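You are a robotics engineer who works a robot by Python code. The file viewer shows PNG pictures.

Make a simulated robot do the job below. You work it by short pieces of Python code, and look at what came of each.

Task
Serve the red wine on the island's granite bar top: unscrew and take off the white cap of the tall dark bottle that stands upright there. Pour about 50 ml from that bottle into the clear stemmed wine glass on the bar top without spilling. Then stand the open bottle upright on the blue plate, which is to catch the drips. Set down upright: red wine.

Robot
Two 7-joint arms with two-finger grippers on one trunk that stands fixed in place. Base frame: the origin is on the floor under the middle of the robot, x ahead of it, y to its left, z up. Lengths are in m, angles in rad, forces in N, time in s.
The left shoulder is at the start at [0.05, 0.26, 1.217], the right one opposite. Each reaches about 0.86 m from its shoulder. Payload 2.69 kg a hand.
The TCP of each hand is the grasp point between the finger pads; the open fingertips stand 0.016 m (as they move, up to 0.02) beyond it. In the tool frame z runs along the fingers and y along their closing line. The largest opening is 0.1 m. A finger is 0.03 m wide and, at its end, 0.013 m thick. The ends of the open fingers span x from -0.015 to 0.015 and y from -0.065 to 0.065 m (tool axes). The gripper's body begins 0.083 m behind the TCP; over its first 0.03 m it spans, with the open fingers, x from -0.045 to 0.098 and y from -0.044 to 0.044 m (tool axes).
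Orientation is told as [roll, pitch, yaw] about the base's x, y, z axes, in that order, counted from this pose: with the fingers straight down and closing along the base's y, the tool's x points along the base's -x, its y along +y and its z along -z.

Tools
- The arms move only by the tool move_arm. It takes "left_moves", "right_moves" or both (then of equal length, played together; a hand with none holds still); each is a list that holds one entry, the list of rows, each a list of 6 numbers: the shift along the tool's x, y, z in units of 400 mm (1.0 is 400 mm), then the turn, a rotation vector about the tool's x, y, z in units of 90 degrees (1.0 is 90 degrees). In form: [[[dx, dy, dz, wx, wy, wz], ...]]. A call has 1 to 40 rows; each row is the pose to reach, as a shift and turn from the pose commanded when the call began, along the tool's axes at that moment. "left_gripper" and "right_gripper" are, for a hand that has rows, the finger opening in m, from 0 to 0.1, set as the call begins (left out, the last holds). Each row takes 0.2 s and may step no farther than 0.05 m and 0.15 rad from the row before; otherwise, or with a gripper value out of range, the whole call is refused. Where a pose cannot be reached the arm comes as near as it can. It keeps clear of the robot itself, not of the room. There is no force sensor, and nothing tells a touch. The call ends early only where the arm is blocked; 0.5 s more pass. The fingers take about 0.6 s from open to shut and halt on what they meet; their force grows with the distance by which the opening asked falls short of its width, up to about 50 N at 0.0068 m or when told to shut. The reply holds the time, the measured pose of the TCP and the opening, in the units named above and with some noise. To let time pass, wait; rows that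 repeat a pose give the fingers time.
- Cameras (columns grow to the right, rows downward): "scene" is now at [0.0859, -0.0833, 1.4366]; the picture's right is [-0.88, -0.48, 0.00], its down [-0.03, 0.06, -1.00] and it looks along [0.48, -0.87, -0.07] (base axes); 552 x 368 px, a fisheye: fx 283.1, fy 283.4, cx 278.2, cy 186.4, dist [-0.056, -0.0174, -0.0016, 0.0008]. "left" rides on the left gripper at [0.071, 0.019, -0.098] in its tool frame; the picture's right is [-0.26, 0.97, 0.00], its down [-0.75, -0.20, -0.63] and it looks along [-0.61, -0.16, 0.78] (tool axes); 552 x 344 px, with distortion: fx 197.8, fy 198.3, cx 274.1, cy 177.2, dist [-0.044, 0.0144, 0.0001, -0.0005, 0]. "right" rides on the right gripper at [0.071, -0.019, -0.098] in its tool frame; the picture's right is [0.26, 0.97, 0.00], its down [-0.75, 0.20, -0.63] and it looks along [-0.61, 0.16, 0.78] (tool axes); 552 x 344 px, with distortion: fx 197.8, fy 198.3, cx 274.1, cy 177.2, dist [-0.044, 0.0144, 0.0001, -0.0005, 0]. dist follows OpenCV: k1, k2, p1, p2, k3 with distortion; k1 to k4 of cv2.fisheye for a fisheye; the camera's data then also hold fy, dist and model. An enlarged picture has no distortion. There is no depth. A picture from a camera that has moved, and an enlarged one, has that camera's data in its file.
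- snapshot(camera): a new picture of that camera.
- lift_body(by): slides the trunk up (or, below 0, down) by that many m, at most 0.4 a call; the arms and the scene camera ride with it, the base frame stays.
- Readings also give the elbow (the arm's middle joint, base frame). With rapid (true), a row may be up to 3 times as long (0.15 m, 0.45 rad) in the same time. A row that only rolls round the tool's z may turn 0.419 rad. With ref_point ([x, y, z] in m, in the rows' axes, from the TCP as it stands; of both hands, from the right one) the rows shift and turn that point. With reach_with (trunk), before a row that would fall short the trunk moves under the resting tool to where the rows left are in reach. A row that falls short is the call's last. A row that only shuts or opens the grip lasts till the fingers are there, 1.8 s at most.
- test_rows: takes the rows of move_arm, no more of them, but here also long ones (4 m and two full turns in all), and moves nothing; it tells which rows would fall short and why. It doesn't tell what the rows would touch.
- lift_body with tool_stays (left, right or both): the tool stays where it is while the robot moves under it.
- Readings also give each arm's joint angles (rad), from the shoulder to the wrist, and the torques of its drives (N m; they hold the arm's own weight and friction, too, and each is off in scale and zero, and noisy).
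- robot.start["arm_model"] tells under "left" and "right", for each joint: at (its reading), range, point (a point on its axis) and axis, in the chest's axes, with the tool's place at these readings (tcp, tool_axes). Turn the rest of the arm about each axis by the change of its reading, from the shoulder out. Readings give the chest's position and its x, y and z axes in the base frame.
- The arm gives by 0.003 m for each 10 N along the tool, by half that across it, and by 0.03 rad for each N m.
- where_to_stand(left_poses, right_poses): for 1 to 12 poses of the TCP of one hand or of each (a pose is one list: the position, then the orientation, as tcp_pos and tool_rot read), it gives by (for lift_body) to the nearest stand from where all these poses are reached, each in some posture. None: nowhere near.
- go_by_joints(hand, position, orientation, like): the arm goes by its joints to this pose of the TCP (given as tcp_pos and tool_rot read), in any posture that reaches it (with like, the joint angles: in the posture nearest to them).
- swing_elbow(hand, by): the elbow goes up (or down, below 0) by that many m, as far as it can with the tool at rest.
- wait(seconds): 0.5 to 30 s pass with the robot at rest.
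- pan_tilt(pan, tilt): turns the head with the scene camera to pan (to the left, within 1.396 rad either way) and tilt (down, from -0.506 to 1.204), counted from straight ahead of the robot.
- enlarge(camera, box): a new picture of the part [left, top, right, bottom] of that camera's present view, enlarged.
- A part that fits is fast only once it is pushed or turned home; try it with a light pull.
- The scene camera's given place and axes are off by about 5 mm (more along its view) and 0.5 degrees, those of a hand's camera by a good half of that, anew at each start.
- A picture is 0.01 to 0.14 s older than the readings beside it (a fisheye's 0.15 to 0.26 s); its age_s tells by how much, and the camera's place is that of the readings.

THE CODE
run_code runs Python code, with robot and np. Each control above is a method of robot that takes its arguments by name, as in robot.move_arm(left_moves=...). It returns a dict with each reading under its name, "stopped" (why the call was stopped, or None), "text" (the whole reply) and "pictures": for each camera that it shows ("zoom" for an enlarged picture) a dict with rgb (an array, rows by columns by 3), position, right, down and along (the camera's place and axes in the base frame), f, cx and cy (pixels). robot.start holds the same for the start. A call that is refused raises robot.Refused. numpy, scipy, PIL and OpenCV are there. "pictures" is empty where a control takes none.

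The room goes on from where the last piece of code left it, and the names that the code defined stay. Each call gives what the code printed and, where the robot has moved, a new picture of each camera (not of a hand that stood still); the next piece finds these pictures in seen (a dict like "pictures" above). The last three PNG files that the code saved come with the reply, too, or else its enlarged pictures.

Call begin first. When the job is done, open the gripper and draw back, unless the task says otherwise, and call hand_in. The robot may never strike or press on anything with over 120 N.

Request:
begin()

```text
The code runs in /workdir/runs/start0.
t: 0.0
left_tcp_pos: [0.3081, -0.0077, 1.4142]
left_tool_rot: [-0.002, -0.001, 0.002]
left_finger_gap: 0.1
left_joint angles: [2.428, 0.099, -1.356, 1.271, -0.759, 2.011, -1.681]
left_joint torques: [11.66, 3.0, 4.43, -3.78, 0.13, 0.04, -0.03]
left_elbow: [0.2629, 0.2727, 1.4695]
right_tcp_pos: [0.3052, -0.4544, 1.4787]
right_tool_rot: [0.001, 0.0, -0.001]
right_finger_gap: 0.1
right_joint angles: [2.866, -0.175, 1.97, 1.155, 0.356, 2.011, 2.143]
right_joint torques: [7.64, -2.65, -2.25, -5.78, 0.06, -0.05, 0.05]
right_elbow: [0.1448, -0.2218, 1.5306]
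trunk travel left (down, up): [-0.275, 0.048]
chest position: [0.0001, -0.0002, 1.2169]
chest axes: [[1.0, 0.0002, 0.0], [-0.0002, 1.0, 0.0], [0.0, 0.0, 1.0]]
head pan, tilt: [-1.066, 0.068]
at 0 s; pictures: scene, right, left
```

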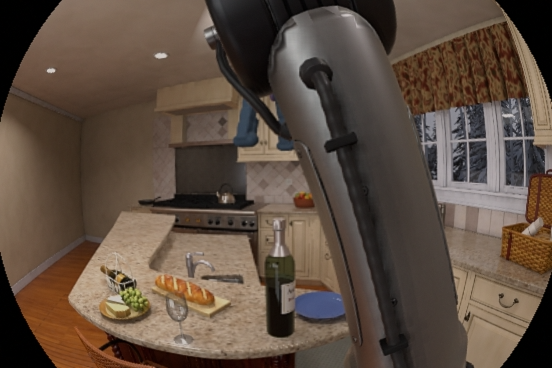

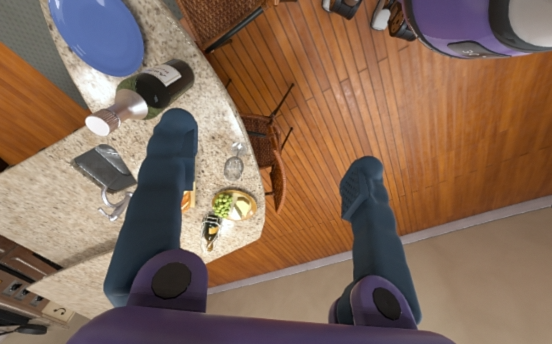

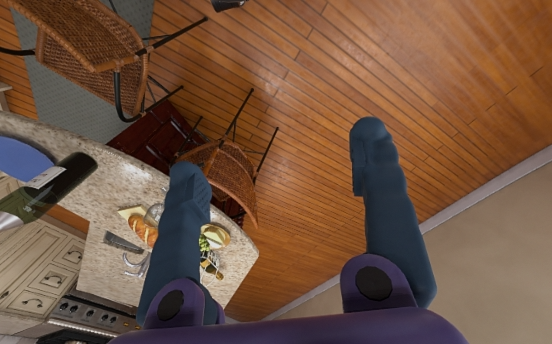

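```python
import json, time
s=robot.start
for k,v in s.items():
    if k!='pictures': print(k, v)
for k,v in s['pictures'].items():
    print(k,{a:b for a,b in v.items() if a!='rgb'})
r=robot.enlarge(camera='scene', box=[130,200,370,360])
print({a:b for a,b in r['pictures']['zoom'].items() if a!='rgb'})
print([m for m in dir(robot) if not m.startswith('_')])
```

```text
stopped None
text t: 0.0
left_tcp_pos: [0.3081, -0.0077, 1.4142]
left_tool_rot: [-0.002, -0.001, 0.002]
left_finger_gap: 0.1
left_joint angles: [2.428, 0.099, -1.356, 1.271, -0.759, 2.011, -1.681]
left_joint torques: [11.66, 3.0, 4.43, -3.78, 0.13, 0.04, -0.03]
left_elbow: [0.2629, 0.2727, 1.4695]
right_tcp_pos: [0.3052, -0.4544, 1.4787]
right_tool_rot: [0.001, 0.0, -0.001]
right_finger_gap: 0.1
right_joint angles: [2.866, -0.175, 1.97, 1.155, 0.356, 2.011, 2.143]
right_joint torques: [7.64, -2.65, -2.25, -5.78, 0.06, -0.05, 0.05]
right_elbow: [0.1448, -0.2218, 1.5306]
trunk travel left (down, up): [-0.275, 0.048]
chest position: [0.0001, -0.0002, 1.2169]
chest axes: [[1.0, 0.0002, 0.0], [-0.0002, 1.0, 0.0], [0.0, 0.0, 1.0]]
head pan, tilt: [-1.066, 0.068]
t 0.0
left_tcp_pos [0.3081, -0.0077, 1.4142]
left_tool_rot [-0.002, -0.001, 0.002]
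left_finger_gap 0.1
left_joint angles [2.428, 0.099, -1.356, 1.271, -0.759, 2.011, -1.681]
left_joint torques [11.66, 3.0, 4.43, -3.78, 0.13, 0.04, -0.03]
left_elbow [0.2629, 0.2727, 1.4695]
right_tcp_pos [0.3052, -0.4544, 1.4787]
right_tool_rot [0.001, 0.0, -0.001]
right_finger_gap 0.1
right_joint angles [2.866, -0.175, 1.97, 1.155, 0.356, 2.011, 2.143]
right_joint torques [7.64, -2.65, -2.25, -5.78, 0.06, -0.05, 0.05]
right_elbow [0.1448, -0.2218, 1.5306]
trunk travel left (down, up) [-0.275, 0.048]
chest position [0.0001, -0.0002, 1.2169]
chest axes [[1.0, 0.0002, 0.0], [-0.0002, 1.0, 0.0], [0.0, 0.0, 1.0]]
head pan, tilt [-1.066, 0.068]
arm_model {'left': {'at': [2.42828, 0.10001, -1.35647, 1.26973, -0.75992, 2.00992, -1.68145], 'range': [[-1.15192, 2.96706], [-0.40143, 2.56563], [-2.56563, 2.56563], [0.03491, 2.51327], [-2.86234, 2.86234], [-2.00713, 2.00713], [-3.00197, 3.00197]], 'point': [[0.05, 0.1914, 0.0], [0.05, 0.26, 0.0], [0.1145, 0.2699, 0.0745], [0.2629, 0.2735, 0.2526], [0.2862, 0.1892, 0.3094], [0.3081, -0.0064, 0.4022], [0.308, -0.0065, 0.3472]], 'axis': [[0.0, -1.0, 0.0], [-0.7562, 0.0, 0.6543], [-0.651, -0.0999, -0.7525], [0.7528, -0.2116, -0.6233], [-0.1004, 0.8989, -0.4265], [0.9938, 0.1109, -0.0003], [0.0002, 0.0015, 1.0]], 'slides': [False, False, False, False, False, False, False], 'tcp': [0.308, -0.0068, 0.1972], 'tool_axes': [[-1.0, -0.0005, 0.0002], [-0.0005, 1.0, -0.0015], [-0.0002, -0.0015, -1.0]]}, 'right': {'at': [2.86513, -0.17366, 1.97013, 1.15523, 0.35675, 2.00992, 2.14344], 'range': [[-1.15192, 2.96706], [-0.40143, 2.56563], [-2.56563, 2.56563], [0.03491, 2.51327], [-2.86234, 2.86234], [-2.00713, 2.00713], [-3.00197, 3.00197]], 'point': [[0.05, -0.1914, 0.0], [0.05, -0.26, 0.0], [0.0766, -0.2429, 0.0938], [0.1471, -0.2211, 0.3136], [0.1989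, -0.2885, 0.3742], [0.3056, -0.4539, 0.4668], [0.3056, -0.454, 0.4118]], 'axis': [[0.0, -1.0, 0.0], [0.962, 0.0, -0.2729], [0.2688, 0.1729, 0.9475], [0.868, 0.383, -0.3161], [0.4906, -0.7604, 0.4257], [0.8403, 0.5421, -0.0002], [0.0002, -0.0005, -1.0]], 'slides': [False, False, False, False, False, False, False], 'tcp': [0.3056, -0.454, 0.2618], 'tool_axes': [[-1.0, -0.0002, -0.0002], [-0.0002, 1.0, -0.0005], [0.0002, -0.0005, -1.0]]}}
scene {'position': array([ 0.0859, -0.0833,  1.4366]), 'right': array([-0.8757, -0.4828,  0.    ]), 'down': array([-0.0332,  0.0603, -0.9976]), 'along': array([ 0.4816, -0.8737, -0.0688]), 'f': 283.1, 'cx': 278.2, 'cy': 186.4, 'fy': 283.4, 'dist': array([-0.056 , -0.0174, -0.0016,  0.0008]), 'model': 'fisheye', 'age_s': 0.177}
right {'position': array([ 0.2357, -0.4733,  1.5767]), 'right': array([-0.2558,  0.9668, -0.    ]), 'down': array([0.7511, 0.1987, 0.6295]), 'along': array([ 0.6086,  0.161 , -0.7769]), 'f': 197.8, 'cx': 274.1, 'cy': 177.2, 'fy': 198.3, 'dist': array([-0.044 ,  0.0144,  0.0001, -0.0005,  0.    ]), 'model': 'radial', 'age_s': 0.033}
left {'position': array([0.2353, 0.0127, 1.5131]), 'right': array([ 0.2581,  0.9661, -0.0022]), 'down': array([ 0.7507, -0.1991,  0.6299]), 'along': array([ 0.6081, -0.1643, -0.7767]), 'f': 197.8, 'cx': 274.1, 'cy': 177.2, 'fy': 198.3, 'dist': array([-0.044 ,  0.0144,  0.0001, -0.0005,  0.    ]), 'model': 'radial', 'age_s': 0.015}
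{'position': array([ 0.0859, -0.0833,  1.4366]), 'right': array([-0.8757, -0.4828,  0.    ]), 'down': array([-0.0332,  0.0603, -0.9976]), 'along': array([ 0.4816, -0.8737, -0.0688]), 'f': 482.4, 'cx': 355.1, 'cy': 56.4, 'age_s': 0.177}
['Refused', 'start']
at 0 s; pictures: 002_zoom.png
```

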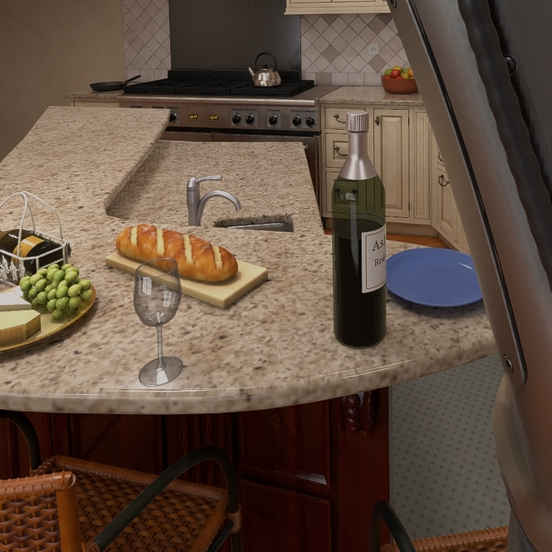

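```python
import cv2
from PIL import Image
from scipy.spatial.transform import Rotation as Ro
def K(p): return np.array([[p['f'],0,p['cx']],[0,p.get('fy',p['f']),p['cy']],[0,0,1.]])
def ray(p,u,v):
    pt=np.array([[[u,v]]],float)
    if 'dist' in p and p.get('model')=='fisheye':
        xy=cv2.fisheye.undistortPoints(pt,K(p),np.array(p['dist'],float))[0,0]
    elif 'dist' in p:
        xy=cv2.undistortPointsIter(pt,K(p),np.array(p['dist'],float),None,None,(3,100,1e-9))[0,0]
    else:
        xy=[(u-p['cx'])/p['f'],(v-p['cy'])/p.get('fy',p['f'])]
    d=xy[0]*np.array(p['right'])+xy[1]*np.array(p['down'])+np.array(p['along'])
    return np.array(p['position'],float),d/np.linalg.norm(d)
def proj(p,X):
    X=np.atleast_2d(np.array(X,float))-p['position']
    c=np.stack([X@p['right'],X@p['down'],X@p['along']],1)
    if 'dist' in p and p.get('model')=='fisheye':
        o=cv2.fisheye.projectPoints(c[None],np.zeros(3),np.zeros(3),K(p),np.array(p['dist'],float))[0][0]
    elif 'dist' in p:
        o=cv2.projectPoints(c,np.zeros(3),np.zeros(3),K(p),np.array(p['dist'],float))[0][:,0]
    else:
        o=np.stack([c[:,0]/c[:,2]*p['f']+p['cx'],c[:,1]/c[:,2]*p.get('fy',p['f'])+p['cy']],1)
    return o
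def tri(*obs):
    A=np.zeros((3,3));b=np.zeros(3);R=[]
    for p,u,v in obs:
        o,d=ray(p,u,v);M=np.eye(3)-np.outer(d,d);A+=M;b+=M@o;R.append((o,M))
    X=np.linalg.solve(A,b)
    return X,[round(float(np.linalg.norm(M@(X-o))),4) for o,M in R]
def onz(p,u,v,z):
    o,d=ray(p,u,v);return o+d*(z-o[2])/d[2]
np.set_printoptions(precision=4,suppress=True)
P0=s['pictures']; Z0=r['pictures']['zoom']
print('cap',tri((Z0,357.5,114),(P0['right'],97,125)))
print('glass base',tri((Z0,160.5,371),(P0['right'],239,147)))
print('plate',tri((Z0,437,276),(P0['right'],97,28)))
zr=robot.enlarge(camera='right',box=[40,0,290,250])['pictures']['zoom']
zl=robot.enlarge(camera='left',box=[0,90,250,340])['pictures']['zoom']
```

```text
cap (array([ 0.4209, -0.6989,  1.3034]), [0.0003, 0.0003])
glass base (array([ 0.6147, -0.5013,  0.9666]), [0.0019, 0.0019])
plate (array([ 0.3596, -0.8883,  0.9835]), [0.0019, 0.0019])
at 0 s; pictures: 003_zoom.png, 004_zoom.png
```

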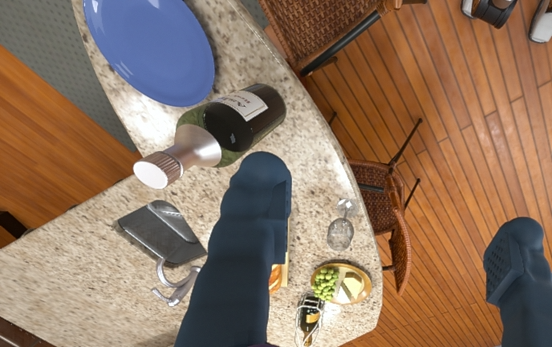

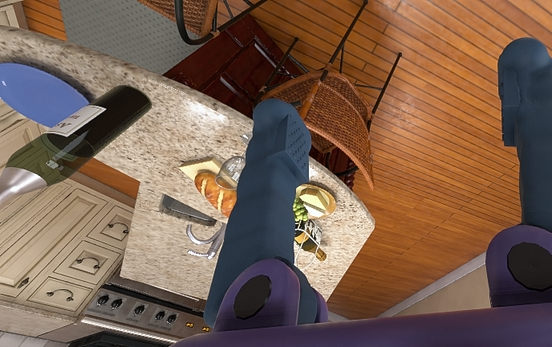

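```python
def save(p,name,scale=1):
    im=Image.fromarray(np.asarray(p['rgb'] if isinstance(p,dict) else p).astype(np.uint8))
    if scale!=1: im=im.resize((int(im.width*scale),int(im.height*scale)),Image.LANCZOS)
    im.save(name)
r=robot.pan_tilt(pan=0.0,tilt=0.7); A=r['pictures']['scene']; save(A,'a.png',1.5)
r=robot.pan_tilt(pan=1.0,tilt=0.5); A=r['pictures']['scene']; save(A,'b.png',1.5)
r=robot.pan_tilt(pan=-0.8,tilt=0.5); A=r['pictures']['scene']; save(A,'c.png',1.5)
print(r['text'])
```

```text
Traceback (most recent call last):
  File "code3", line 5, in <module>
    r=robot.pan_tilt(pan=0.0,tilt=0.7); A=r['pictures']['scene']; save(A,'a.png',1.5)
                                          ~~~~~~~~~~~~~^^^^^^^^^
KeyError: 'scene'
at 2 s; pictures: scene
```

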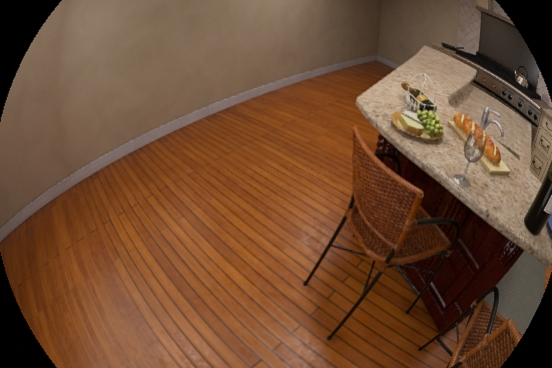

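```python
def snap(c): return robot.snapshot(camera=c)['pictures'][c]
def zoom(c,box): return robot.enlarge(camera=c,box=[int(b) for b in box])['pictures']['zoom']
S1=seen['scene']
r=robot.pan_tilt(pan=-0.8,tilt=0.6); robot.wait(seconds=0.5); S2=snap('scene'); save(S2,'a.png',2)
r=robot.pan_tilt(pan=-1.39,tilt=0.7); robot.wait(seconds=0.5); S3=snap('scene'); save(S3,'b.png',2)
print(r['text'])
for p in (S1,S2,S3): print(p['position'],p['along'])
```

```text
t: 5.1
left_tcp_pos: [0.3081, -0.0078, 1.4142]
left_tool_rot: [-0.002, -0.001, 0.002]
left_finger_gap: 0.1
left_joint angles: [2.428, 0.099, -1.356, 1.271, -0.759, 2.011, -1.681]
left_joint torques: [11.86, 3.28, 4.28, -3.86, 0.09, 0.07, 0.0]
left_elbow: [0.2629, 0.2727, 1.4695]
right_tcp_pos: [0.3051, -0.4544, 1.4787]
right_tool_rot: [0.001, 0.0, -0.001]
right_finger_gap: 0.1
right_joint angles: [2.866, -0.175, 1.97, 1.155, 0.356, 2.011, 2.143]
right_joint torques: [7.76, -2.78, -2.42, -5.69, 0.05, -0.06, 0.06]
right_elbow: [0.1448, -0.2218, 1.5306]
trunk travel left (down, up): [-0.275, 0.048]
chest position: [0.0001, -0.0002, 1.2169]
chest axes: [[1.0, 0.0, 0.0], [0.0, 1.0, 0.0], [0.0, 0.0, 1.0]]
head pan, tilt: [-1.389, 0.698]
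[ 0.1277 -0.0002  1.377 ] [ 0.7651 -0.001  -0.6439]
[ 0.1036 -0.0655  1.3857] [ 0.5745 -0.5912 -0.5661]
[ 0.0558 -0.0863  1.377 ] [ 0.1379 -0.7531 -0.6433]
at 6 s; pictures: scene, a.png, b.png
```

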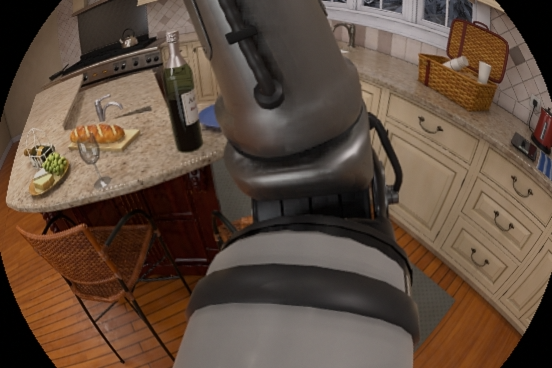

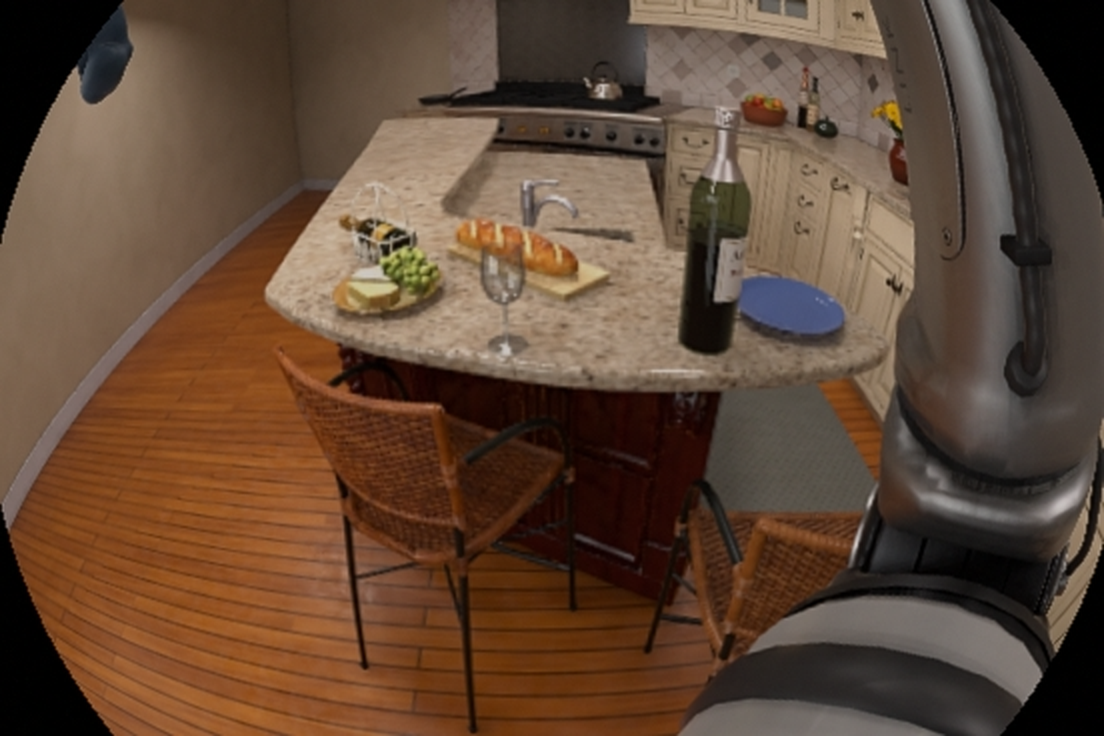

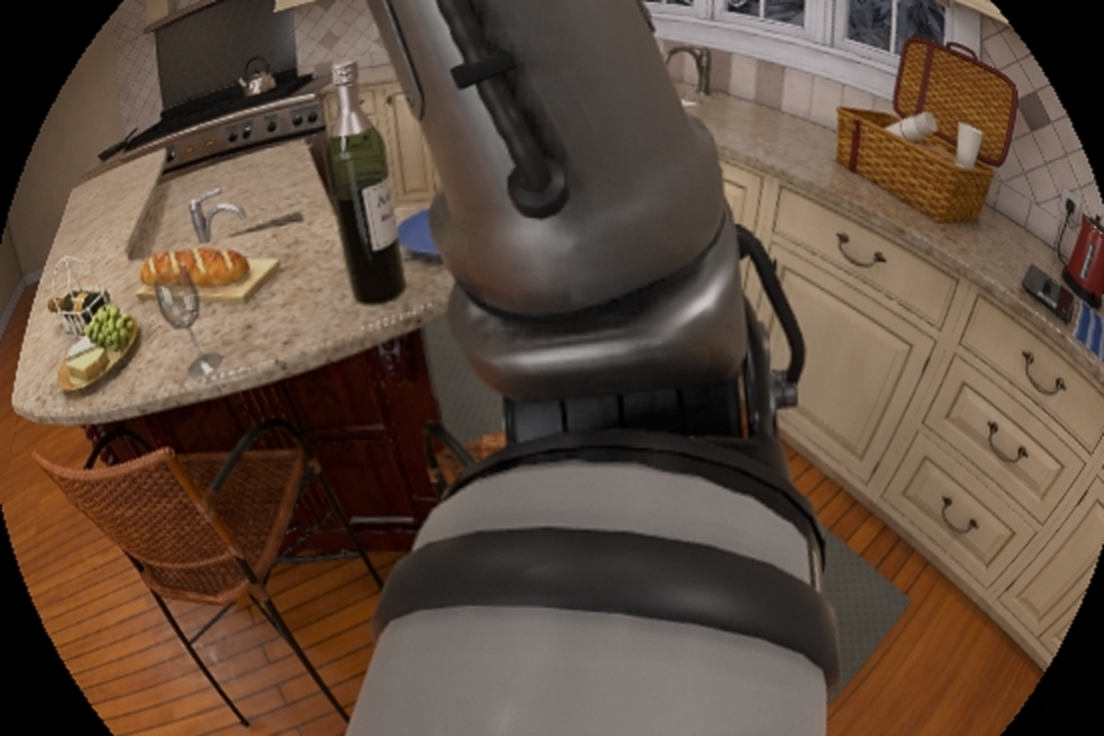

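```python
zt=0.968
for u,v in [(270,290),(300,318),(400,348),(500,366),(600,375),(700,376),(800,369),(870,352),(885,335)]:
    print('edge',onz(S2,u/2,v/2,zt))
print('chair back L',tri((S2,281/2,351/2),(S1,355,128),(S3,36/2,455/2)))
print('chair back R',tri((S2,438/2,407/2),(S1,421,195),(S3,168/2,452/2)))
print('chair2 back',tri((S2,762/2,522/2),(S1,510,322)))
print('board',[onz(S2,u/2,v/2,zt+0.015) for u,v in [(448,249),(565,292),(609,272)]])
print('cheese',[onz(S2,u/2,v/2,zt+0.015) for u,v in [(334,295),(440,280),(390,310)]])
robot.pan_tilt(pan=-0.8,tilt=0.45); robot.wait(seconds=0.5); S4=snap('scene')
g=proj(S4,[0.615,-0.50,1.04])[0]; b=proj(S4,[0.42,-0.70,1.14])[0]; c=proj(S4,[0.42,-0.70,1.28])[0]
ZG=zoom('scene',[g[0]-38,g[1]-38,g[0]+38,g[1]+38])
ZB=zoom('scene',[b[0]-75,b[1]-75,b[0]+75,b[1]+75])
ZC=zoom('scene',[c[0]-30,c[1]-30,c[0]+30,c[1]+30])
```

```text
edge [ 1.1217 -0.3184  0.968 ]
edge [ 0.9514 -0.3173  0.968 ]
edge [ 0.7328 -0.39    0.968 ]
edge [ 0.5925 -0.4608  0.968 ]
edge [ 0.4834 -0.5376  0.968 ]
edge [ 0.3857 -0.629   0.968 ]
edge [ 0.2855 -0.7501  0.968 ]
edge [ 0.2106 -0.891   0.968 ]
edge [ 0.2037 -0.9755  0.968 ]
chair back L (array([ 0.9416, -0.26  ,  0.9351]), [0.0064, 0.0097, 0.0067])
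chair back R (array([ 0.6011, -0.3599,  0.9463]), [0.0029, 0.0029, 0.0058])
chair2 back (array([ 0.1967, -0.4546,  0.9703]), [0.0009, 0.0009])
board [array([ 0.9578, -0.6432,  0.983 ]), array([ 0.6616, -0.6595,  0.983 ]), array([ 0.6617, -0.7706,  0.983 ])]
cheese [array([ 0.9511, -0.3889,  0.983 ]), array([ 0.8504, -0.5482,  0.983 ]), array([ 0.8211, -0.4287,  0.983 ])]
at 8 s; pictures: scene, 017_zoom.png, 018_zoom.png, 019_zoom.png
```

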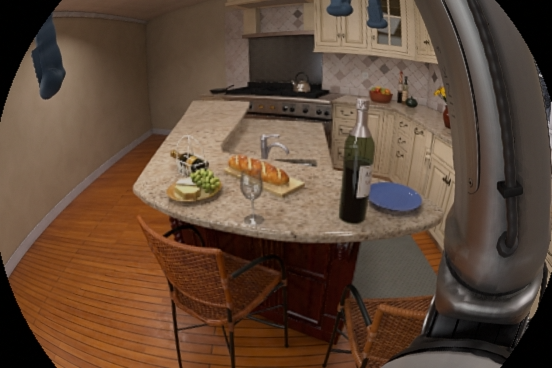

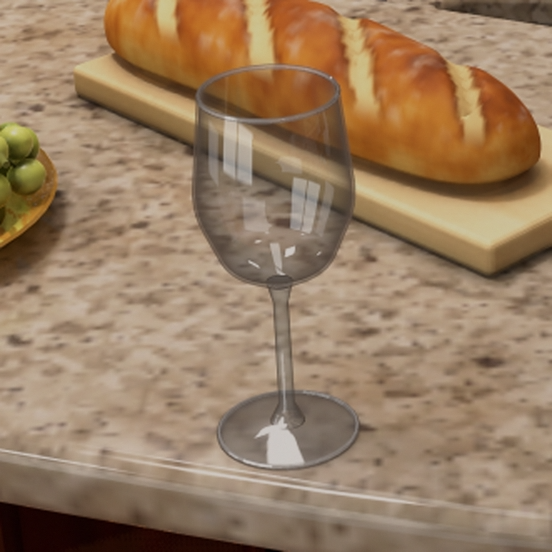

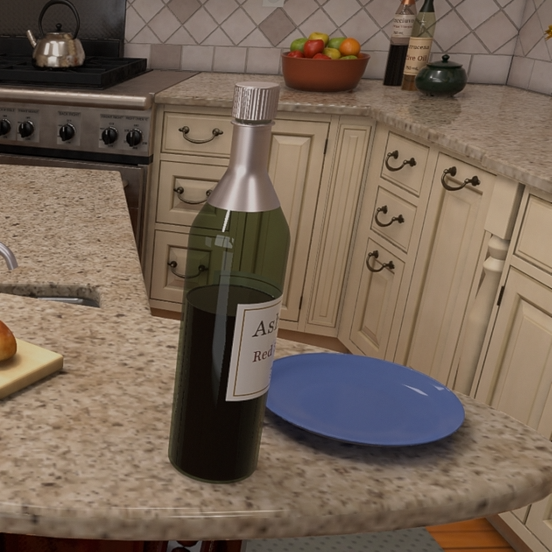

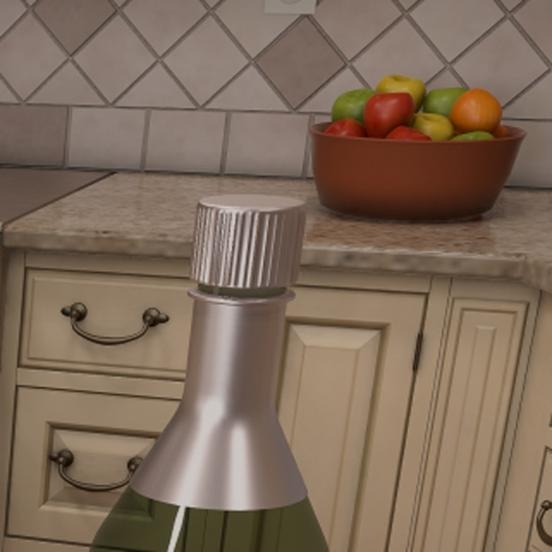

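```python
def rz(p,u,v,xy):
    o,d=ray(p,u,v); t=np.dot(np.array(xy)-o[:2],d[:2])/np.dot(d[:2],d[:2]); X=o+t*d
    n=np.array([d[1],-d[0]]);n/=np.linalg.norm(n)
    return round(float(np.dot(X[:2]-xy,n)),4), round(float(X[2]),4)
bxy=np.array([0.4209,-0.6989]); gxy=np.array([0.6147,-0.5013])
print('cap',[rz(ZC,u,v,bxy) for u,v in [(196,204),(306,207),(190,275),(299,278),(187,292),(295,296),(193,310),(286,312),(184,400),(277,405),(130,483),(308,492)]])
print('bottle',[rz(ZB,u,v,bxy) for u,v in [(188,230),(289,232),(183,293),(282,298),(168,455),(257,462)]])
print('glass',[rz(ZG,u,v,gxy) for u,v in [(195,97),(341,90),(192,208),(356,198),(220,265),(335,255),(270,289),(292,288),(217,432),(360,427)]])
AM=s['arm_model']
def fk(hand,q,chest=None,full=False):
    m=AM[hand]; R=np.eye(3); t=np.zeros(3); pts=[]; axs=[]
    for i in range(7):
        a=np.array(m['axis'][i]);a=a/np.linalg.norm(a);p=np.array(m['point'][i])
        pts.append(R@p+t); axs.append(R@a)
        Ri=Ro.from_rotvec(a*(q[i]-m['at'][i])).as_matrix()
        t=t+R@(p-Ri@p); R=R@Ri
    c=np.array([0,0,1.2169]) if chest is None else np.array(chest)
    P=R@np.array(m['tcp'])+t+c; T=R@np.array(m['tool_axes']).T
    if full: return P,T,np.array(pts)+c,np.array(axs)
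    return P,T
R0=np.diag([-1.,1,-1])
def rot2R(rpy): return Ro.from_euler('xyz',rpy).as_matrix()@R0
def R2rot(R): return Ro.from_matrix(R@R0.T).as_euler('xyz')
print(fk('right',s['right_joint angles']),rot2R(s['right_tool_rot']))
print(fk('right',[0]*7,full=True)); print(fk('left',[0]*7,full=True))
```

```text
cap [(-0.0205, 1.3086), (0.0126, 1.309), (-0.0196, 1.2869), (0.0136, 1.2876), (-0.0199, 1.2816), (0.0132, 1.282), (-0.0173, 1.276), (0.0112, 1.2769), (-0.0166, 1.2471), (0.0126, 1.2475), (-0.0306, 1.2186), (0.0262, 1.2201)]
bottle [(-0.0431, 1.1932), (0.0358, 1.1985), (-0.0415, 1.1376), (0.0387, 1.1423), (-0.0389, 0.9754), (0.0405, 0.9829)]
glass [(-0.0312, 1.1162), (0.0213, 1.1164), (-0.0348, 1.0721), (0.0257, 1.0729), (-0.0258, 1.0474), (0.0173, 1.0491), (-0.0076, 1.0357), (0.0007, 1.0356), (-0.0308, 0.9741), (0.025, 0.9726)]
(array([ 0.3052, -0.4535,  1.4792]), array([[-1.    , -0.0006,  0.    ],
       [-0.0006,  1.    , -0.0015],
       [-0.    , -0.0015, -1.    ]])) [[-1.     0.001  0.   ]
 [ 0.001  1.     0.001]
 [-0.     0.001 -1.   ]]
(array([ 0.0499, -0.2599,  0.3619]), array([[-1.    ,  0.0001,  0.    ],
       [ 0.0001,  1.    , -0.    ],
       [-0.    , -0.    , -1.    ]]), array([[ 0.05  , -0.1914,  1.2169],
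       [ 0.05  , -0.26  ,  1.2169],
       [ 0.05  , -0.26  ,  1.1179],
       [ 0.07  , -0.26  ,  0.8869],
       [ 0.05  , -0.26  ,  0.7845],
       [ 0.05  , -0.26  ,  0.5669],
       [ 0.0499, -0.2599,  0.5119]]), array([[ 0.    , -1.    ,  0.    ],
       [-1.    ,  0.    , -0.    ],
       [ 0.    ,  0.0001, -1.    ],
       [-0.    , -1.    , -0.0002],
       [-0.    ,  0.0001, -1.    ],
       [ 0.    , -1.    , -0.0001],
       [ 0.    , -0.    , -1.    ]]))
(array([0.0501, 0.26  , 0.3619]), array([[-1.    ,  0.    ,  0.0002],
       [ 0.    ,  1.    ,  0.    ],
       [-0.0002,  0.    , -1.    ]]), array([[0.05  , 0.1914, 1.2169],
       [0.05  , 0.26  , 1.2169],
       [0.05  , 0.26  , 1.1179],
       [0.07  , 0.2601, 0.8869],
       [0.05  , 0.2601, 0.7845],
       [0.05  , 0.26  , 0.5669],
       [0.0501, 0.2601, 0.5119]]), array([[ 0.    , -1.    ,  0.    ],
       [ 1.    ,  0.    ,  0.    ],
       [-0.0001, -0.0001,  1.    ],
       [-0.    , -1.    ,  0.    ],
       [-0.0002, -0.    ,  1.    ],
       [-0.    , -1.    ,  0.    ],
       [-0.0002, -0.    ,  1.    ]]))
at 8 s; pictures: none, as the robot has not moved
```

```python
from scipy.optimize import least_squares
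def side(yaw_deg,up=True,pitch_deg=0):
    y=np.radians(yaw_deg); p=np.radians(pitch_deg)
    z=np.array([np.cos(y)*np.cos(p),np.sin(y)*np.cos(p),-np.sin(p)])
    x=np.array([0,0,1.]) if up else np.array([0,0,-1.]); x=x-z*(x@z); x/=np.linalg.norm(x)
    return np.stack([x,np.cross(z,x),z],1)
def down(yaw_deg): return rot2R([0,0,np.radians(yaw_deg)])
def Rax(ax,deg):
    ax=np.array(ax,float); return Ro.from_rotvec(ax/np.linalg.norm(ax)*np.radians(deg)).as_matrix()
def ik(hand,P,R,q0,chest=None,it=80,ez=None):
    lim=np.array(AM[hand]['range']); q=np.clip(np.array(q0,float),lim[:,0],lim[:,1])
    for k in range(it):
        p,T,pts,ax=fk(hand,q,chest,True)
        e=np.r_[P-p,0.3*Ro.from_matrix(R@T.T).as_rotvec()]
        J=np.vstack([np.cross(ax,p-pts).T,0.3*ax.T])
        if ez is not None:
            Je=np.zeros(7); Je[:3]=np.cross(ax[:3],pts[3]-pts[:3])[:,2]
            J=np.vstack([J,Je]); e=np.r_[e,ez-pts[3][2]]
        if np.linalg.norm(e)<1e-4: break
        dq=J.T@np.linalg.solve(J@J.T+1e-4*np.eye(len(e)),e)
        m=np.abs(dq).max()
        if m>0.4: dq*=0.4/m
        q=np.clip(q+dq,lim[:,0],lim[:,1])
    return q,float(np.linalg.norm(e))
def margin(hand,q):
    lim=np.array(AM[hand]['range']); return float(np.min(np.minimum(q-lim[:,0],lim[:,1]-q)))
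def sols(hand,P,R,ez,chest=None,n=25):
    lim=np.array(AM[hand]['range']); out=[]; rng=np.random.default_rng(0)
    for i in range(n):
        q,e=ik(hand,np.array(P),R,rng.uniform(lim[:,0],lim[:,1])*0.8,chest,ez=ez,it=50)
        if e<1e-3 and not any(np.abs(q-o).max()<0.05 for o in out): out.append(q)
    for q in out: print('  ',np.round(q,2),'margin %.2f'%margin(hand,q),'elbow',np.round(fk(hand,q,chest,True)[2][3],2))
    return out
ch=[0,0,1.26]
t0=time.time()
print('grasp');sols('right',[0.42,-0.70,1.10],side(-50),1.12,ch)
print('pour');sols('right',[0.475,-0.663,1.13],side(-40)@Rax([0,0,1],-85),1.12,ch)
print('plate');sols('right',[0.36,-0.89,1.11],side(-62),1.12,ch)
print('handover R');sols('right',[0.45,-0.05,1.10],side(45),1.08,ch)
print('handover L');sols('left',[0.45,-0.05,1.17],side(-60),1.10,ch)
print(time.time()-t0)
```

```text
grasp
   [-0.64  1.03  0.5   1.93  2.65  0.94  1.61] margin 0.22 elbow [-0.03 -0.55  1.12]
   [ 1.14 -0.16  1.71  1.93 -2.65  0.94 -1.61] margin 0.22 elbow [ 0.35 -0.23  1.12]
   [-0.64  1.03  0.5   1.93 -0.5  -0.95 -1.53] margin 0.52 elbow [-0.03 -0.55  1.12]
   [ 1.14 -0.16  1.71  1.93  0.5  -0.94  1.53] margin 0.25 elbow [ 0.35 -0.23  1.12]
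pour
   [-0.48  1.08  0.42  1.93  2.75  0.83  0.01] margin 0.11 elbow [-0.   -0.55  1.12]
   [ 1.13 -0.21  1.58  1.93 -2.74  1.02 -2.99] margin 0.02 elbow [ 0.35 -0.21  1.12]
   [ 1.13 -0.21  1.58  1.93  0.4  -1.02  0.15] margin 0.20 elbow [ 0.35 -0.21  1.12]
plate
   [-0.54  1.05  0.67  1.42  2.69  0.63  1.58] margin 0.17 elbow [-0.02 -0.55  1.12]
   [ 1.1   0.35  1.68  1.42 -2.69  0.72 -1.58] margin 0.17 elbow [ 0.32 -0.39  1.12]
   [-0.54  1.05  0.67  1.42 -0.45 -0.63 -1.56] margin 0.61 elbow [-0.02 -0.55  1.12]
   [ 2.6   2.09 -2.47  1.42 -0.45 -0.63 -1.56] margin 0.10 elbow [-0.02 -0.55  1.12]
   [ 1.1   0.35  1.68  1.42  0.45 -0.72  1.56] margin 0.76 elbow [ 0.32 -0.39  1.12]
   [ 2.6   2.09 -2.47  1.42  2.69  0.63  1.58] margin 0.10 elbow [-0.02 -0.55  1.12]
handover R
   [ 0.65  0.85 -1.17  2.28 -0.47 -0.5  -1.78] margin 0.23 elbow [ 0.2  -0.5   1.08]
handover L
   [ 0.94  0.61 -1.22  2.17  0.12 -0.44 -2.18] margin 0.34 elbow [0.28 0.43 1.1 ]
5.064440488815308
at 8 s; pictures: none, as the robot has not moved
```

```python
CMD={}
LAST={}
def upd(r):
    global LAST
    LAST={k:v for k,v in r.items() if k!='pictures'}
    return r
def meas(hand,r=None):
    r=r or LAST
    return np.array(r[hand+'_tcp_pos']),rot2R(r[hand+'_tool_rot'])
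def show(hand,r=None):
    r=r or LAST
    P,R=meas(hand,r); msg=''
    if hand in CMD:
        msg='err mm %s deg %s'%(np.round((P-CMD[hand][0])*1000,1),np.round(np.degrees(Ro.from_matrix(R@CMD[hand][1].T).as_rotvec()),2))
    print('t=%.1f'%r['t'],hand,P,'gap',r[hand+'_finger_gap'],msg,'\n    q',r[hand+'_joint angles'],'tau',r[hand+'_joint torques'],'elb',r[hand+'_elbow'],'chest z',r['chest position'][2],'stopped',r.get('stopped'))
def byjoints(hand,P,R,like=None):
    kw={} if like is None else {'like':[float(x) for x in like]}
    r=upd(robot.go_by_joints(hand=hand,position=[float(x) for x in P],orientation=[float(x) for x in R2rot(R)],**kw))
    CMD[hand]=(np.array(P,float),R.copy()); show(hand); return r
r=upd(robot.lift_body(by=0.04)); print(r['chest position'])
ch=r['chest position']
sl=sols('left',[0.45,0.18,1.17],side(-45,False),1.05,ch)
sr=sols('right',[0.45,-0.40,1.25],side(-30,False),1.15,ch)
```

```text
[0.0009, 0.0004, 1.2554]
   [ 0.04  0.9  -0.14  2.39  1.08 -0.42 -0.05] margin 0.12 elbow [0.08 0.52 1.05]
at 9 s; pictures: scene, right, left
```

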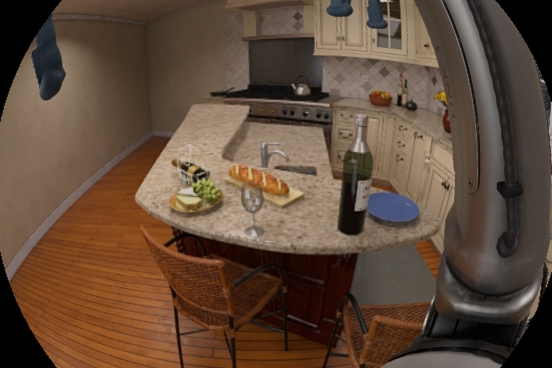

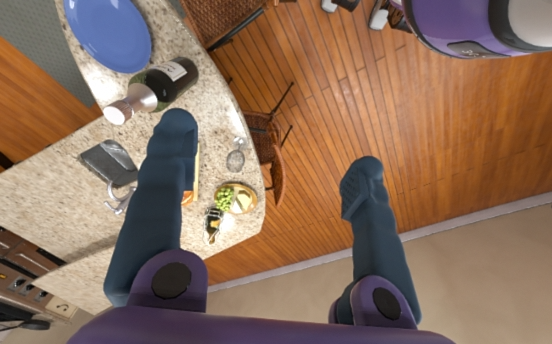

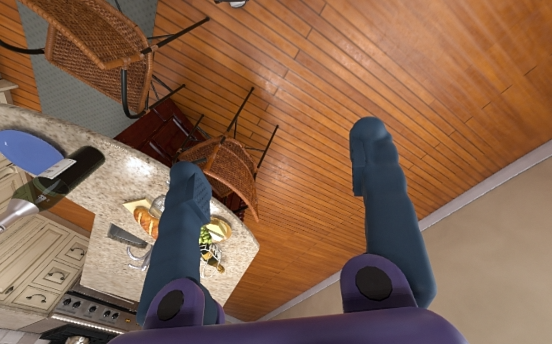

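```python
from scipy.spatial.transform import Slerp
for h in ('left','right'): CMD[h]=meas(h)
def path(start,ways,step=0.03,ang=0.1,ease=True):
    out=[];P0_,R0_=start
    for P,R in ways:
        P=np.array(P,float); rv=Ro.from_matrix(R@R0_.T).as_rotvec()
        n=max(1,int(np.ceil(max(np.linalg.norm(P-P0_)/step,np.linalg.norm(rv)/ang)-1e-6)))
        if ease and n>=2:
            w=np.r_[0.3,0.7,np.ones(n-1),0.7,0.3] if n>2 else np.array([0.5,1,0.5])
            ss=np.cumsum(w)/w.sum()
        else: ss=np.arange(1,n+1)/n
        for t in ss: out.append((P0_+(P-P0_)*t,Ro.from_rotvec(rv*t).as_matrix()@R0_))
        P0_,R0_=P,R
    return out
def torows(start,poses):
    P0_,R0_=start
    return [[float(x) for x in np.r_[R0_.T@(P-P0_)/0.4,Ro.from_matrix(R0_.T@R).as_rotvec()/(np.pi/2)]] for P,R in poses]
def play(hand,poses,grip=None,quiet=False,**kw):
    for i in range(0,len(poses),40):
        pp=poses[i:i+40]; a={hand+'_moves':[torows(CMD[hand],pp)]}
        if grip is not None and i==0: a[hand+'_gripper']=float(grip)
        r=upd(robot.move_arm(**a,**kw))
        P,R=meas(hand)
        if r['stopped'] or np.linalg.norm(P-pp[-1][0])>0.015:
            print('!!!',r['text']); CMD[hand]=(P,R); raise RuntimeError('short')
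        CMD[hand]=(np.array(pp[-1][0]),pp[-1][1].copy())
    if not quiet: show(hand)
    return r
def go(hand,P=None,R=None,step=0.03,ang=0.1,grip=None,quiet=False):
    P=CMD[hand][0] if P is None else P; R=CMD[hand][1] if R is None else R
    return play(hand,path(CMD[hand],[(P,R)],step,ang),grip,quiet)
def grip(hand,g,n=4): return play(hand,[CMD[hand]]*n,grip=g)
def test(hand,ways):
    r=robot.test_rows(**{hand+'_moves':[torows(CMD[hand],[(np.array(P,float),R) for P,R in ways])]}); print(r['text'])
test('right',[([0.33,-0.50,1.50],down(-40))])
r=go('right',[0.33,-0.50,1.50],down(-40))
print(r['pictures'].keys())
R1=snap('right'); save(R1,'a.png',2)
```

```text
every row is in reach
t=11.1 right [ 0.3296 -0.5009  1.5004] gap 0.1 err mm [-0.4 -0.9  0.4] deg [ 0.04 -0.04 -0.11] 
    q [2.702, -0.086, 1.787, 1.07, 0.497, 2.004, 2.733] tau [9.73, -4.55, -3.14, -4.99, 0.14, 0.0, 0.08] elb [0.1936, -0.251, 1.5541] chest z 1.257 stopped None
dict_keys([])
at 11 s; pictures: scene, right, a.png
```

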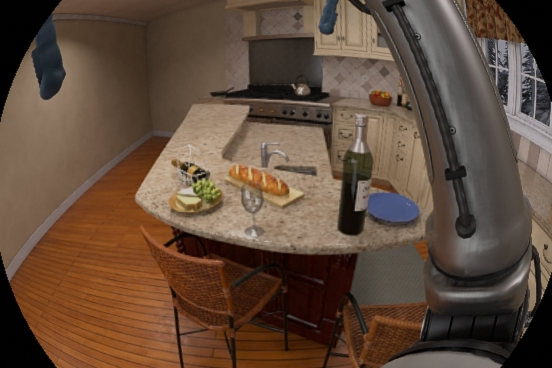

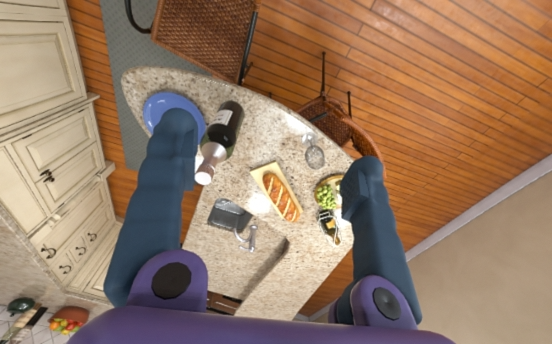

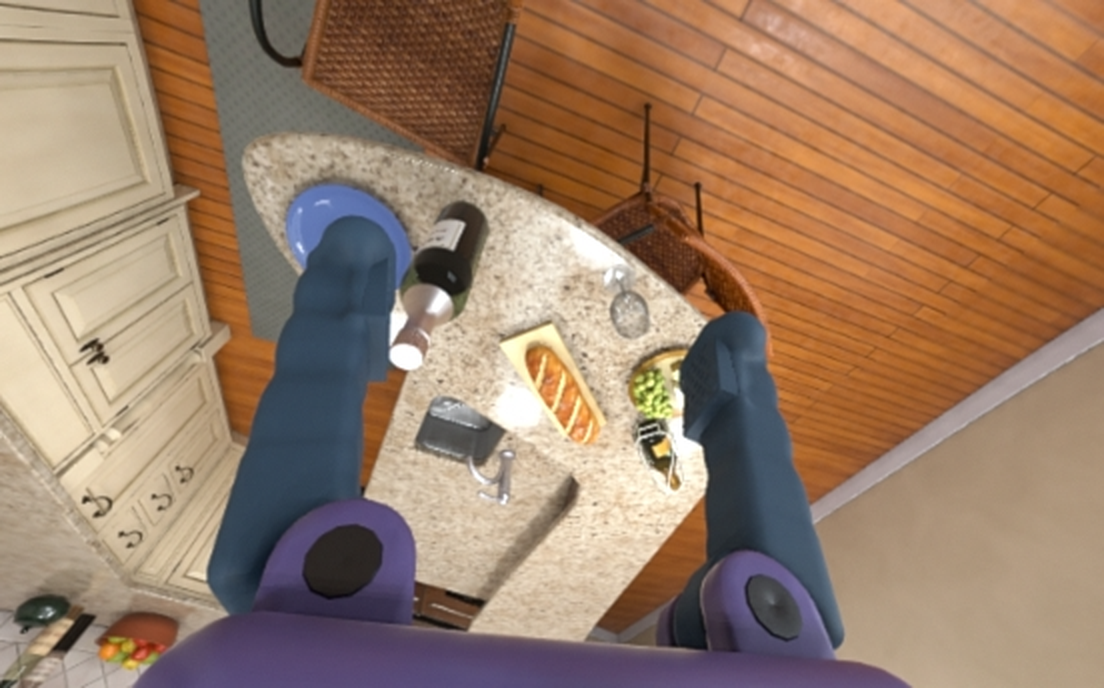

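```python
def zat(c,X,half,p=None):
    p=p or snap(c); g=proj(p,X)[0]; H,W=p['rgb'].shape[:2]
    x0=min(max(g[0]-half,0),W-2*half); y0=min(max(g[1]-half,0),H-2*half)
    return zoom(c,[x0,y0,x0+2*half,y0+2*half])
G1=zat('right',[0.615,-0.50,1.04],36,R1)
B1=zat('right',[0.42,-0.70,1.16],55,R1)
r=go('right',[0.36,-0.60,1.50],down(-48))
R2=snap('right'); 
PL2=zat('right',[0.37,-0.84,1.0],70,R2)
```

```text
!!! t: 12.5
left_tcp_pos: [0.3076, -0.0058, 1.4544]
left_tool_rot: [-0.002, -0.001, 0.002]
left_finger_gap: 0.1
left_joint angles: [2.426, 0.099, -1.354, 1.272, -0.761, 2.011, -1.679]
left_joint torques: [11.57, 3.05, 4.63, -3.66, 0.15, 0.09, -0.03]
left_elbow: [0.2649, 0.2727, 1.5108]
right_tcp_pos: [0.3488, -0.5705, 1.4991]
right_tool_rot: [-0.003, -0.004, -0.797]
right_finger_gap: 0.1
right_joint angles: [2.756, 0.213, 2.087, 0.74, 0.255, 2.007, 3.0]
right_joint torques: [10.11, -7.82, -1.61, -5.46, 0.12, -0.13, 0.0]
right_elbow: [0.1776, -0.3473, 1.5451]
right hand out of reach, approached as far as the arm can: row 5 (row 5: joint 6, 7 at its end (1 is at the shoulder); short by 0.008 m and 0.017 rad)
right joints allow a turn about the tool's z of: [0.0, -6.109]
trunk travel left (down, up): [-0.315, 0.008]
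chest position: [0.0004, 0.0002, 1.2571]
chest axes: [[1.0, 0.0, -0.0002], [0.0, 1.0, -0.0005], [0.0002, 0.0005, 1.0]]
head pan, tilt: [-0.801, 0.452]
Traceback (most recent call last):
  File "code10", line 7, in <module>
    r=go('right',[0.36,-0.60,1.50],down(-48))
  File "code9", line 31, in go
    return play(hand,path(CMD[hand],[(P,R)],step,ang),grip,quiet)
  File "code9", line 25, in play
    print('!!!',r['text']); CMD[hand]=(P,R); raise RuntimeError('short')
                                             ^^^^^^^^^^^^^^^^^^^^^^^^^^^
RuntimeError: short
at 12 s; pictures: scene, right, 027_zoom.png, 028_zoom.png
```

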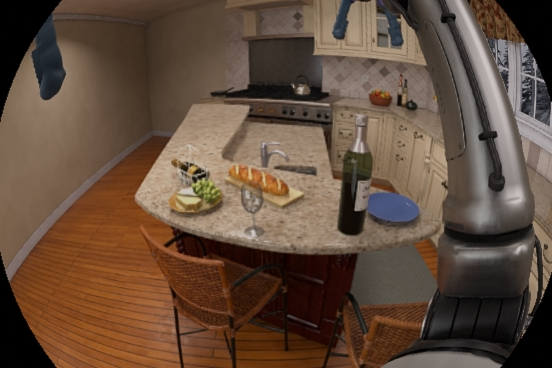

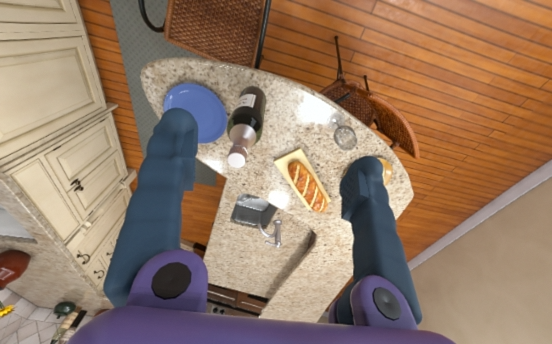

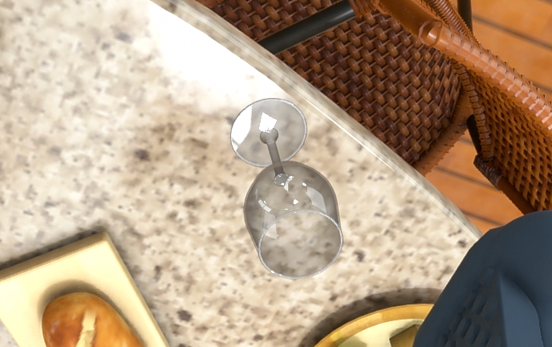

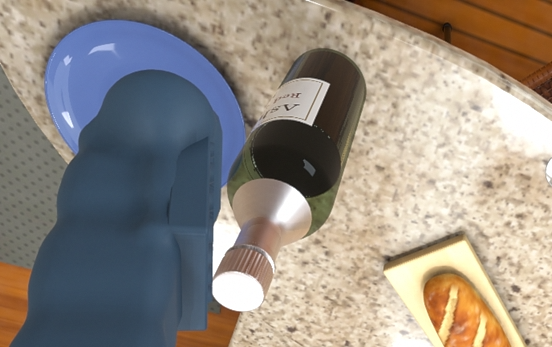

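```python
R2=snap('right'); 
PL2=zoom('right',[135,55,285,180])
G2=zat('right',[0.615,-0.50,1.04],30,R2)
print('glass rim',tri((G1,301,243.5),(ZG,268,93)))
print('glass foot',tri((G1,269,133),(ZG,288.5,429.5)))
print('cap top',tri((B1,238,291.5),(ZC,251,202)))
```

```text
glass rim (array([ 0.6193, -0.4972,  1.1165]), [0.0013, 0.0013])
glass foot (array([ 0.6185, -0.4975,  0.974 ]), [0.0027, 0.0027])
cap top (array([ 0.4206, -0.6901,  1.3108]), [0.0003, 0.0003])
at 12 s; pictures: 032_zoom.png, 033_zoom.png
```

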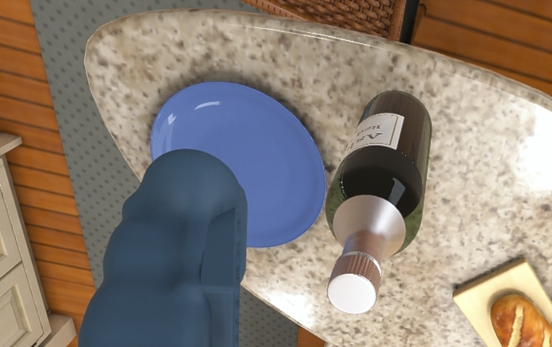

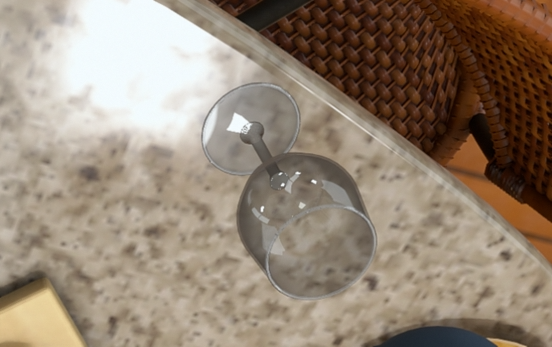

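```python
def fitcircle(obs,x0):
    def res(x):
        o=[]
        for p,pts in obs:
            for u,v in pts:
                X=onz(p,u,v,x[2]); o.append(np.linalg.norm(X[:2]-x[:2])-x[3])
        return o
    f=least_squares(res,x0); return f.x,np.round(f.fun,4)
print(fitcircle([(PL2,[(215,82),(150,150),(326,190),(262,247),(290,112),(310,228),(167,101)]),(ZB,[(465,410),(385,446),(320,352),(280,414),(400,364),(440,438)])],[0.36,-0.88,0.99,0.1]))
print('cap',tri((B1,238,291.5),(ZC,251,202),(PL2,352,293.5)))
print('rim',tri((G1,301,243.5),(ZG,268,93),(G2,321.5,252)))
print('foot',tri((G1,269,133),(ZG,288.5,429.5),(G2,251,129)))
for u,v in [(100,25),(85,55),(150,10),(250,11),(350,23),(450,55),(540,92),(100,110),(140,190),(245,290),(320,340)]: print(onz(PL2,u,v,0.97))
ch=LAST['chest position']
for P,yaw in [([0.50,-0.40,1.30],-25),([0.335,-0.59,1.11],-50),([0.42,-0.69,1.11],-50)]:
    print(P); sols('right',P,side(yaw,False),1.15,ch,n=15)
```

```text
(array([ 0.3648, -0.8728,  1.001 ,  0.0987]), array([-0.0023, -0.0022,  0.0008, -0.0016, -0.0004,  0.0005, -0.0028,
        0.0023,  0.0041, -0.0008, -0.0013,  0.0035,  0.0002]))
cap (array([ 0.4207, -0.6911,  1.3105]), [0.0006, 0.0007, 0.0009])
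rim (array([ 0.6201, -0.4978,  1.1159]), [0.0015, 0.0013, 0.0006])
foot (array([ 0.6193, -0.4979,  0.9734]), [0.0027, 0.0029, 0.0006])
[ 0.1826 -0.8991  0.97  ]
[ 0.1923 -0.937   0.97  ]
[ 0.2001 -0.844   0.97  ]
[ 0.2525 -0.7577  0.97  ]
[ 0.3126 -0.6774  0.97  ]
[ 0.39   -0.6049  0.97  ]
[ 0.4717 -0.539   0.97  ]
[ 0.2363 -0.9721  0.97  ]
[ 0.3226 -1.0122  0.97  ]
[ 0.4977 -1.008   0.97  ]
[ 0.6226 -0.9759  0.97  ]
[0.5, -0.4, 1.3]
[0.335, -0.59, 1.11]
   [ 2.11  2.19 -2.52  2.4  -0.6  -1.25  1.67] margin 0.05 elbow [-0.1  -0.54  1.15]
   [ 2.11  2.19 -2.52  2.4   2.54  1.25 -1.47] margin 0.05 elbow [-0.1  -0.53  1.15]
[0.42, -0.69, 1.11]
   [ 1.25 -0.17  1.77  1.98  0.46 -0.99 -1.69] margin 0.23 elbow [ 0.36 -0.22  1.15]
   [ 1.25 -0.17  1.77  1.98 -2.68  0.99  1.45] margin 0.18 elbow [ 0.36 -0.22  1.15]
at 12 s; pictures: none, as the robot has not moved
```

```python
go('right',[0.33,-0.36,1.51],down(-10))
ql,e=ik('left',np.array([0.52,0.22,1.17]),side(-35,False),[0.04,0.9,-0.14,2.2,1.08,-0.42,-0.05],ch,ez=1.03); print(ql,e)
try:
    byjoints('left',[0.52,0.22,1.17],side(-35,False),ql)
except robot.Refused as ex: print(ex)
qr,e=ik('right',np.array([0.55,-0.33,1.27]),side(0,False),[-0.3,1.0,0.3,2.0,-0.5,-0.9,1.6],ch,ez=1.12); print(qr,e,fk('right',qr,ch,True)[2][3])
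```

```text
t=15.3 right [ 0.332  -0.367   1.5099] gap 0.1 err mm [ 2.  -7.  -0.1] deg [-0.25 -0.07 -0.77] 
    q [2.896, -0.349, 2.101, 1.264, 0.431, 2.011, 2.494] tau [8.54, 0.97, -2.6, -5.63, -0.02, -0.13, 0.0] elb [0.1363, -0.1651, 1.56] chest z 1.2566 stopped None
[ 0.169   0.7927 -0.1512  2.2256  0.9192 -0.489   0.0292] 2.3847788946277813e-06
code13:4: UserWarning: Gimbal lock detected. Setting third angle to zero since it is not possible to uniquely determine all angles.
  byjoints('left',[0.52,0.22,1.17],side(-35,False),ql)
t=19.5 left [0.5205 0.2201 1.1697] gap 0.1 err mm [ 0.5  0.1 -0.3] deg [ 0.05 -0.15 -0.24] 
    q [0.52, 1.216, -0.703, 2.222, -0.072, -0.239, 1.297] tau [10.67, 7.16, 6.97, 2.41, -0.21, 0.43, -0.05] elb [0.125, 0.5668, 1.1548] chest z 1.2572 stopped None
[ 0.5479  1.0413 -0.3265  2.2968  0.1816 -1.003   0.9668] 1.0121708377122011e-05 [ 0.1563 -0.5414  1.12  ]
at 20 s; pictures: scene, right, left
```

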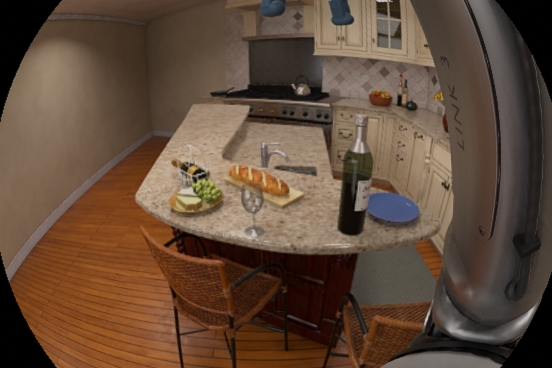

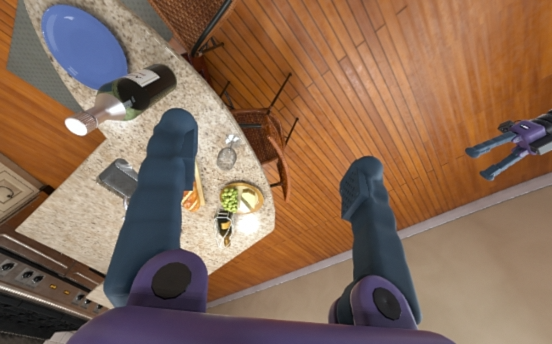

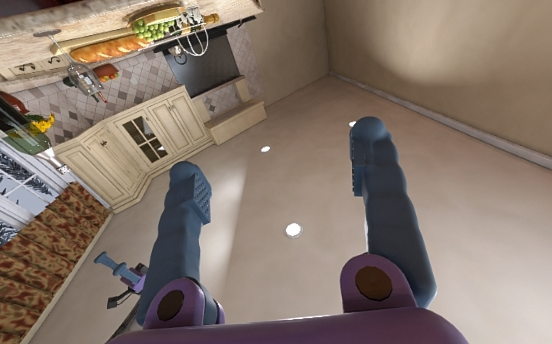

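```python
import warnings; warnings.filterwarnings('ignore')
q0=np.array(LAST['right_joint angles'])
Pt=np.array([0.55,-0.22,1.30])
qr,e=ik('right',Pt,side(10,False),qr,ch,ez=1.12); print(qr,e)
for t in np.linspace(0,1,9):
    p,T,pts,ax=fk('right',q0+(qr-q0)*t,ch,True); print(np.round(p,2),np.round(pts[5],2),np.round(pts[3],2))
```

```text
[ 0.8631  0.8315 -0.5837  2.3047  0.2294 -1.1385  0.8951] 1.2203671750852458e-05
[ 0.33 -0.37  1.51] [ 0.33 -0.37  1.71] [ 0.13 -0.16  1.56]
[ 0.32 -0.54  1.43] [ 0.33 -0.5   1.63] [ 0.21 -0.21  1.54]
[ 0.2  -0.67  1.4 ] [ 0.28 -0.58  1.57] [ 0.27 -0.26  1.5 ]
[ 0.07 -0.71  1.46] [ 0.21 -0.59  1.54] [ 0.32 -0.31  1.44]
[ 0.01 -0.66  1.6 ] [ 0.18 -0.55  1.55] [ 0.35 -0.35  1.37]
[ 0.09 -0.52  1.73] [ 0.2  -0.48  1.56] [ 0.35 -0.39  1.29]
[ 0.28 -0.37  1.74] [ 0.27 -0.39  1.53] [ 0.33 -0.43  1.22]
[ 0.48 -0.26  1.57] [ 0.33 -0.31  1.44] [ 0.29 -0.46  1.16]
[ 0.55 -0.22  1.3 ] [ 0.35 -0.26  1.3 ] [ 0.24 -0.5   1.12]
at 20 s; pictures: none, as the robot has not moved
```

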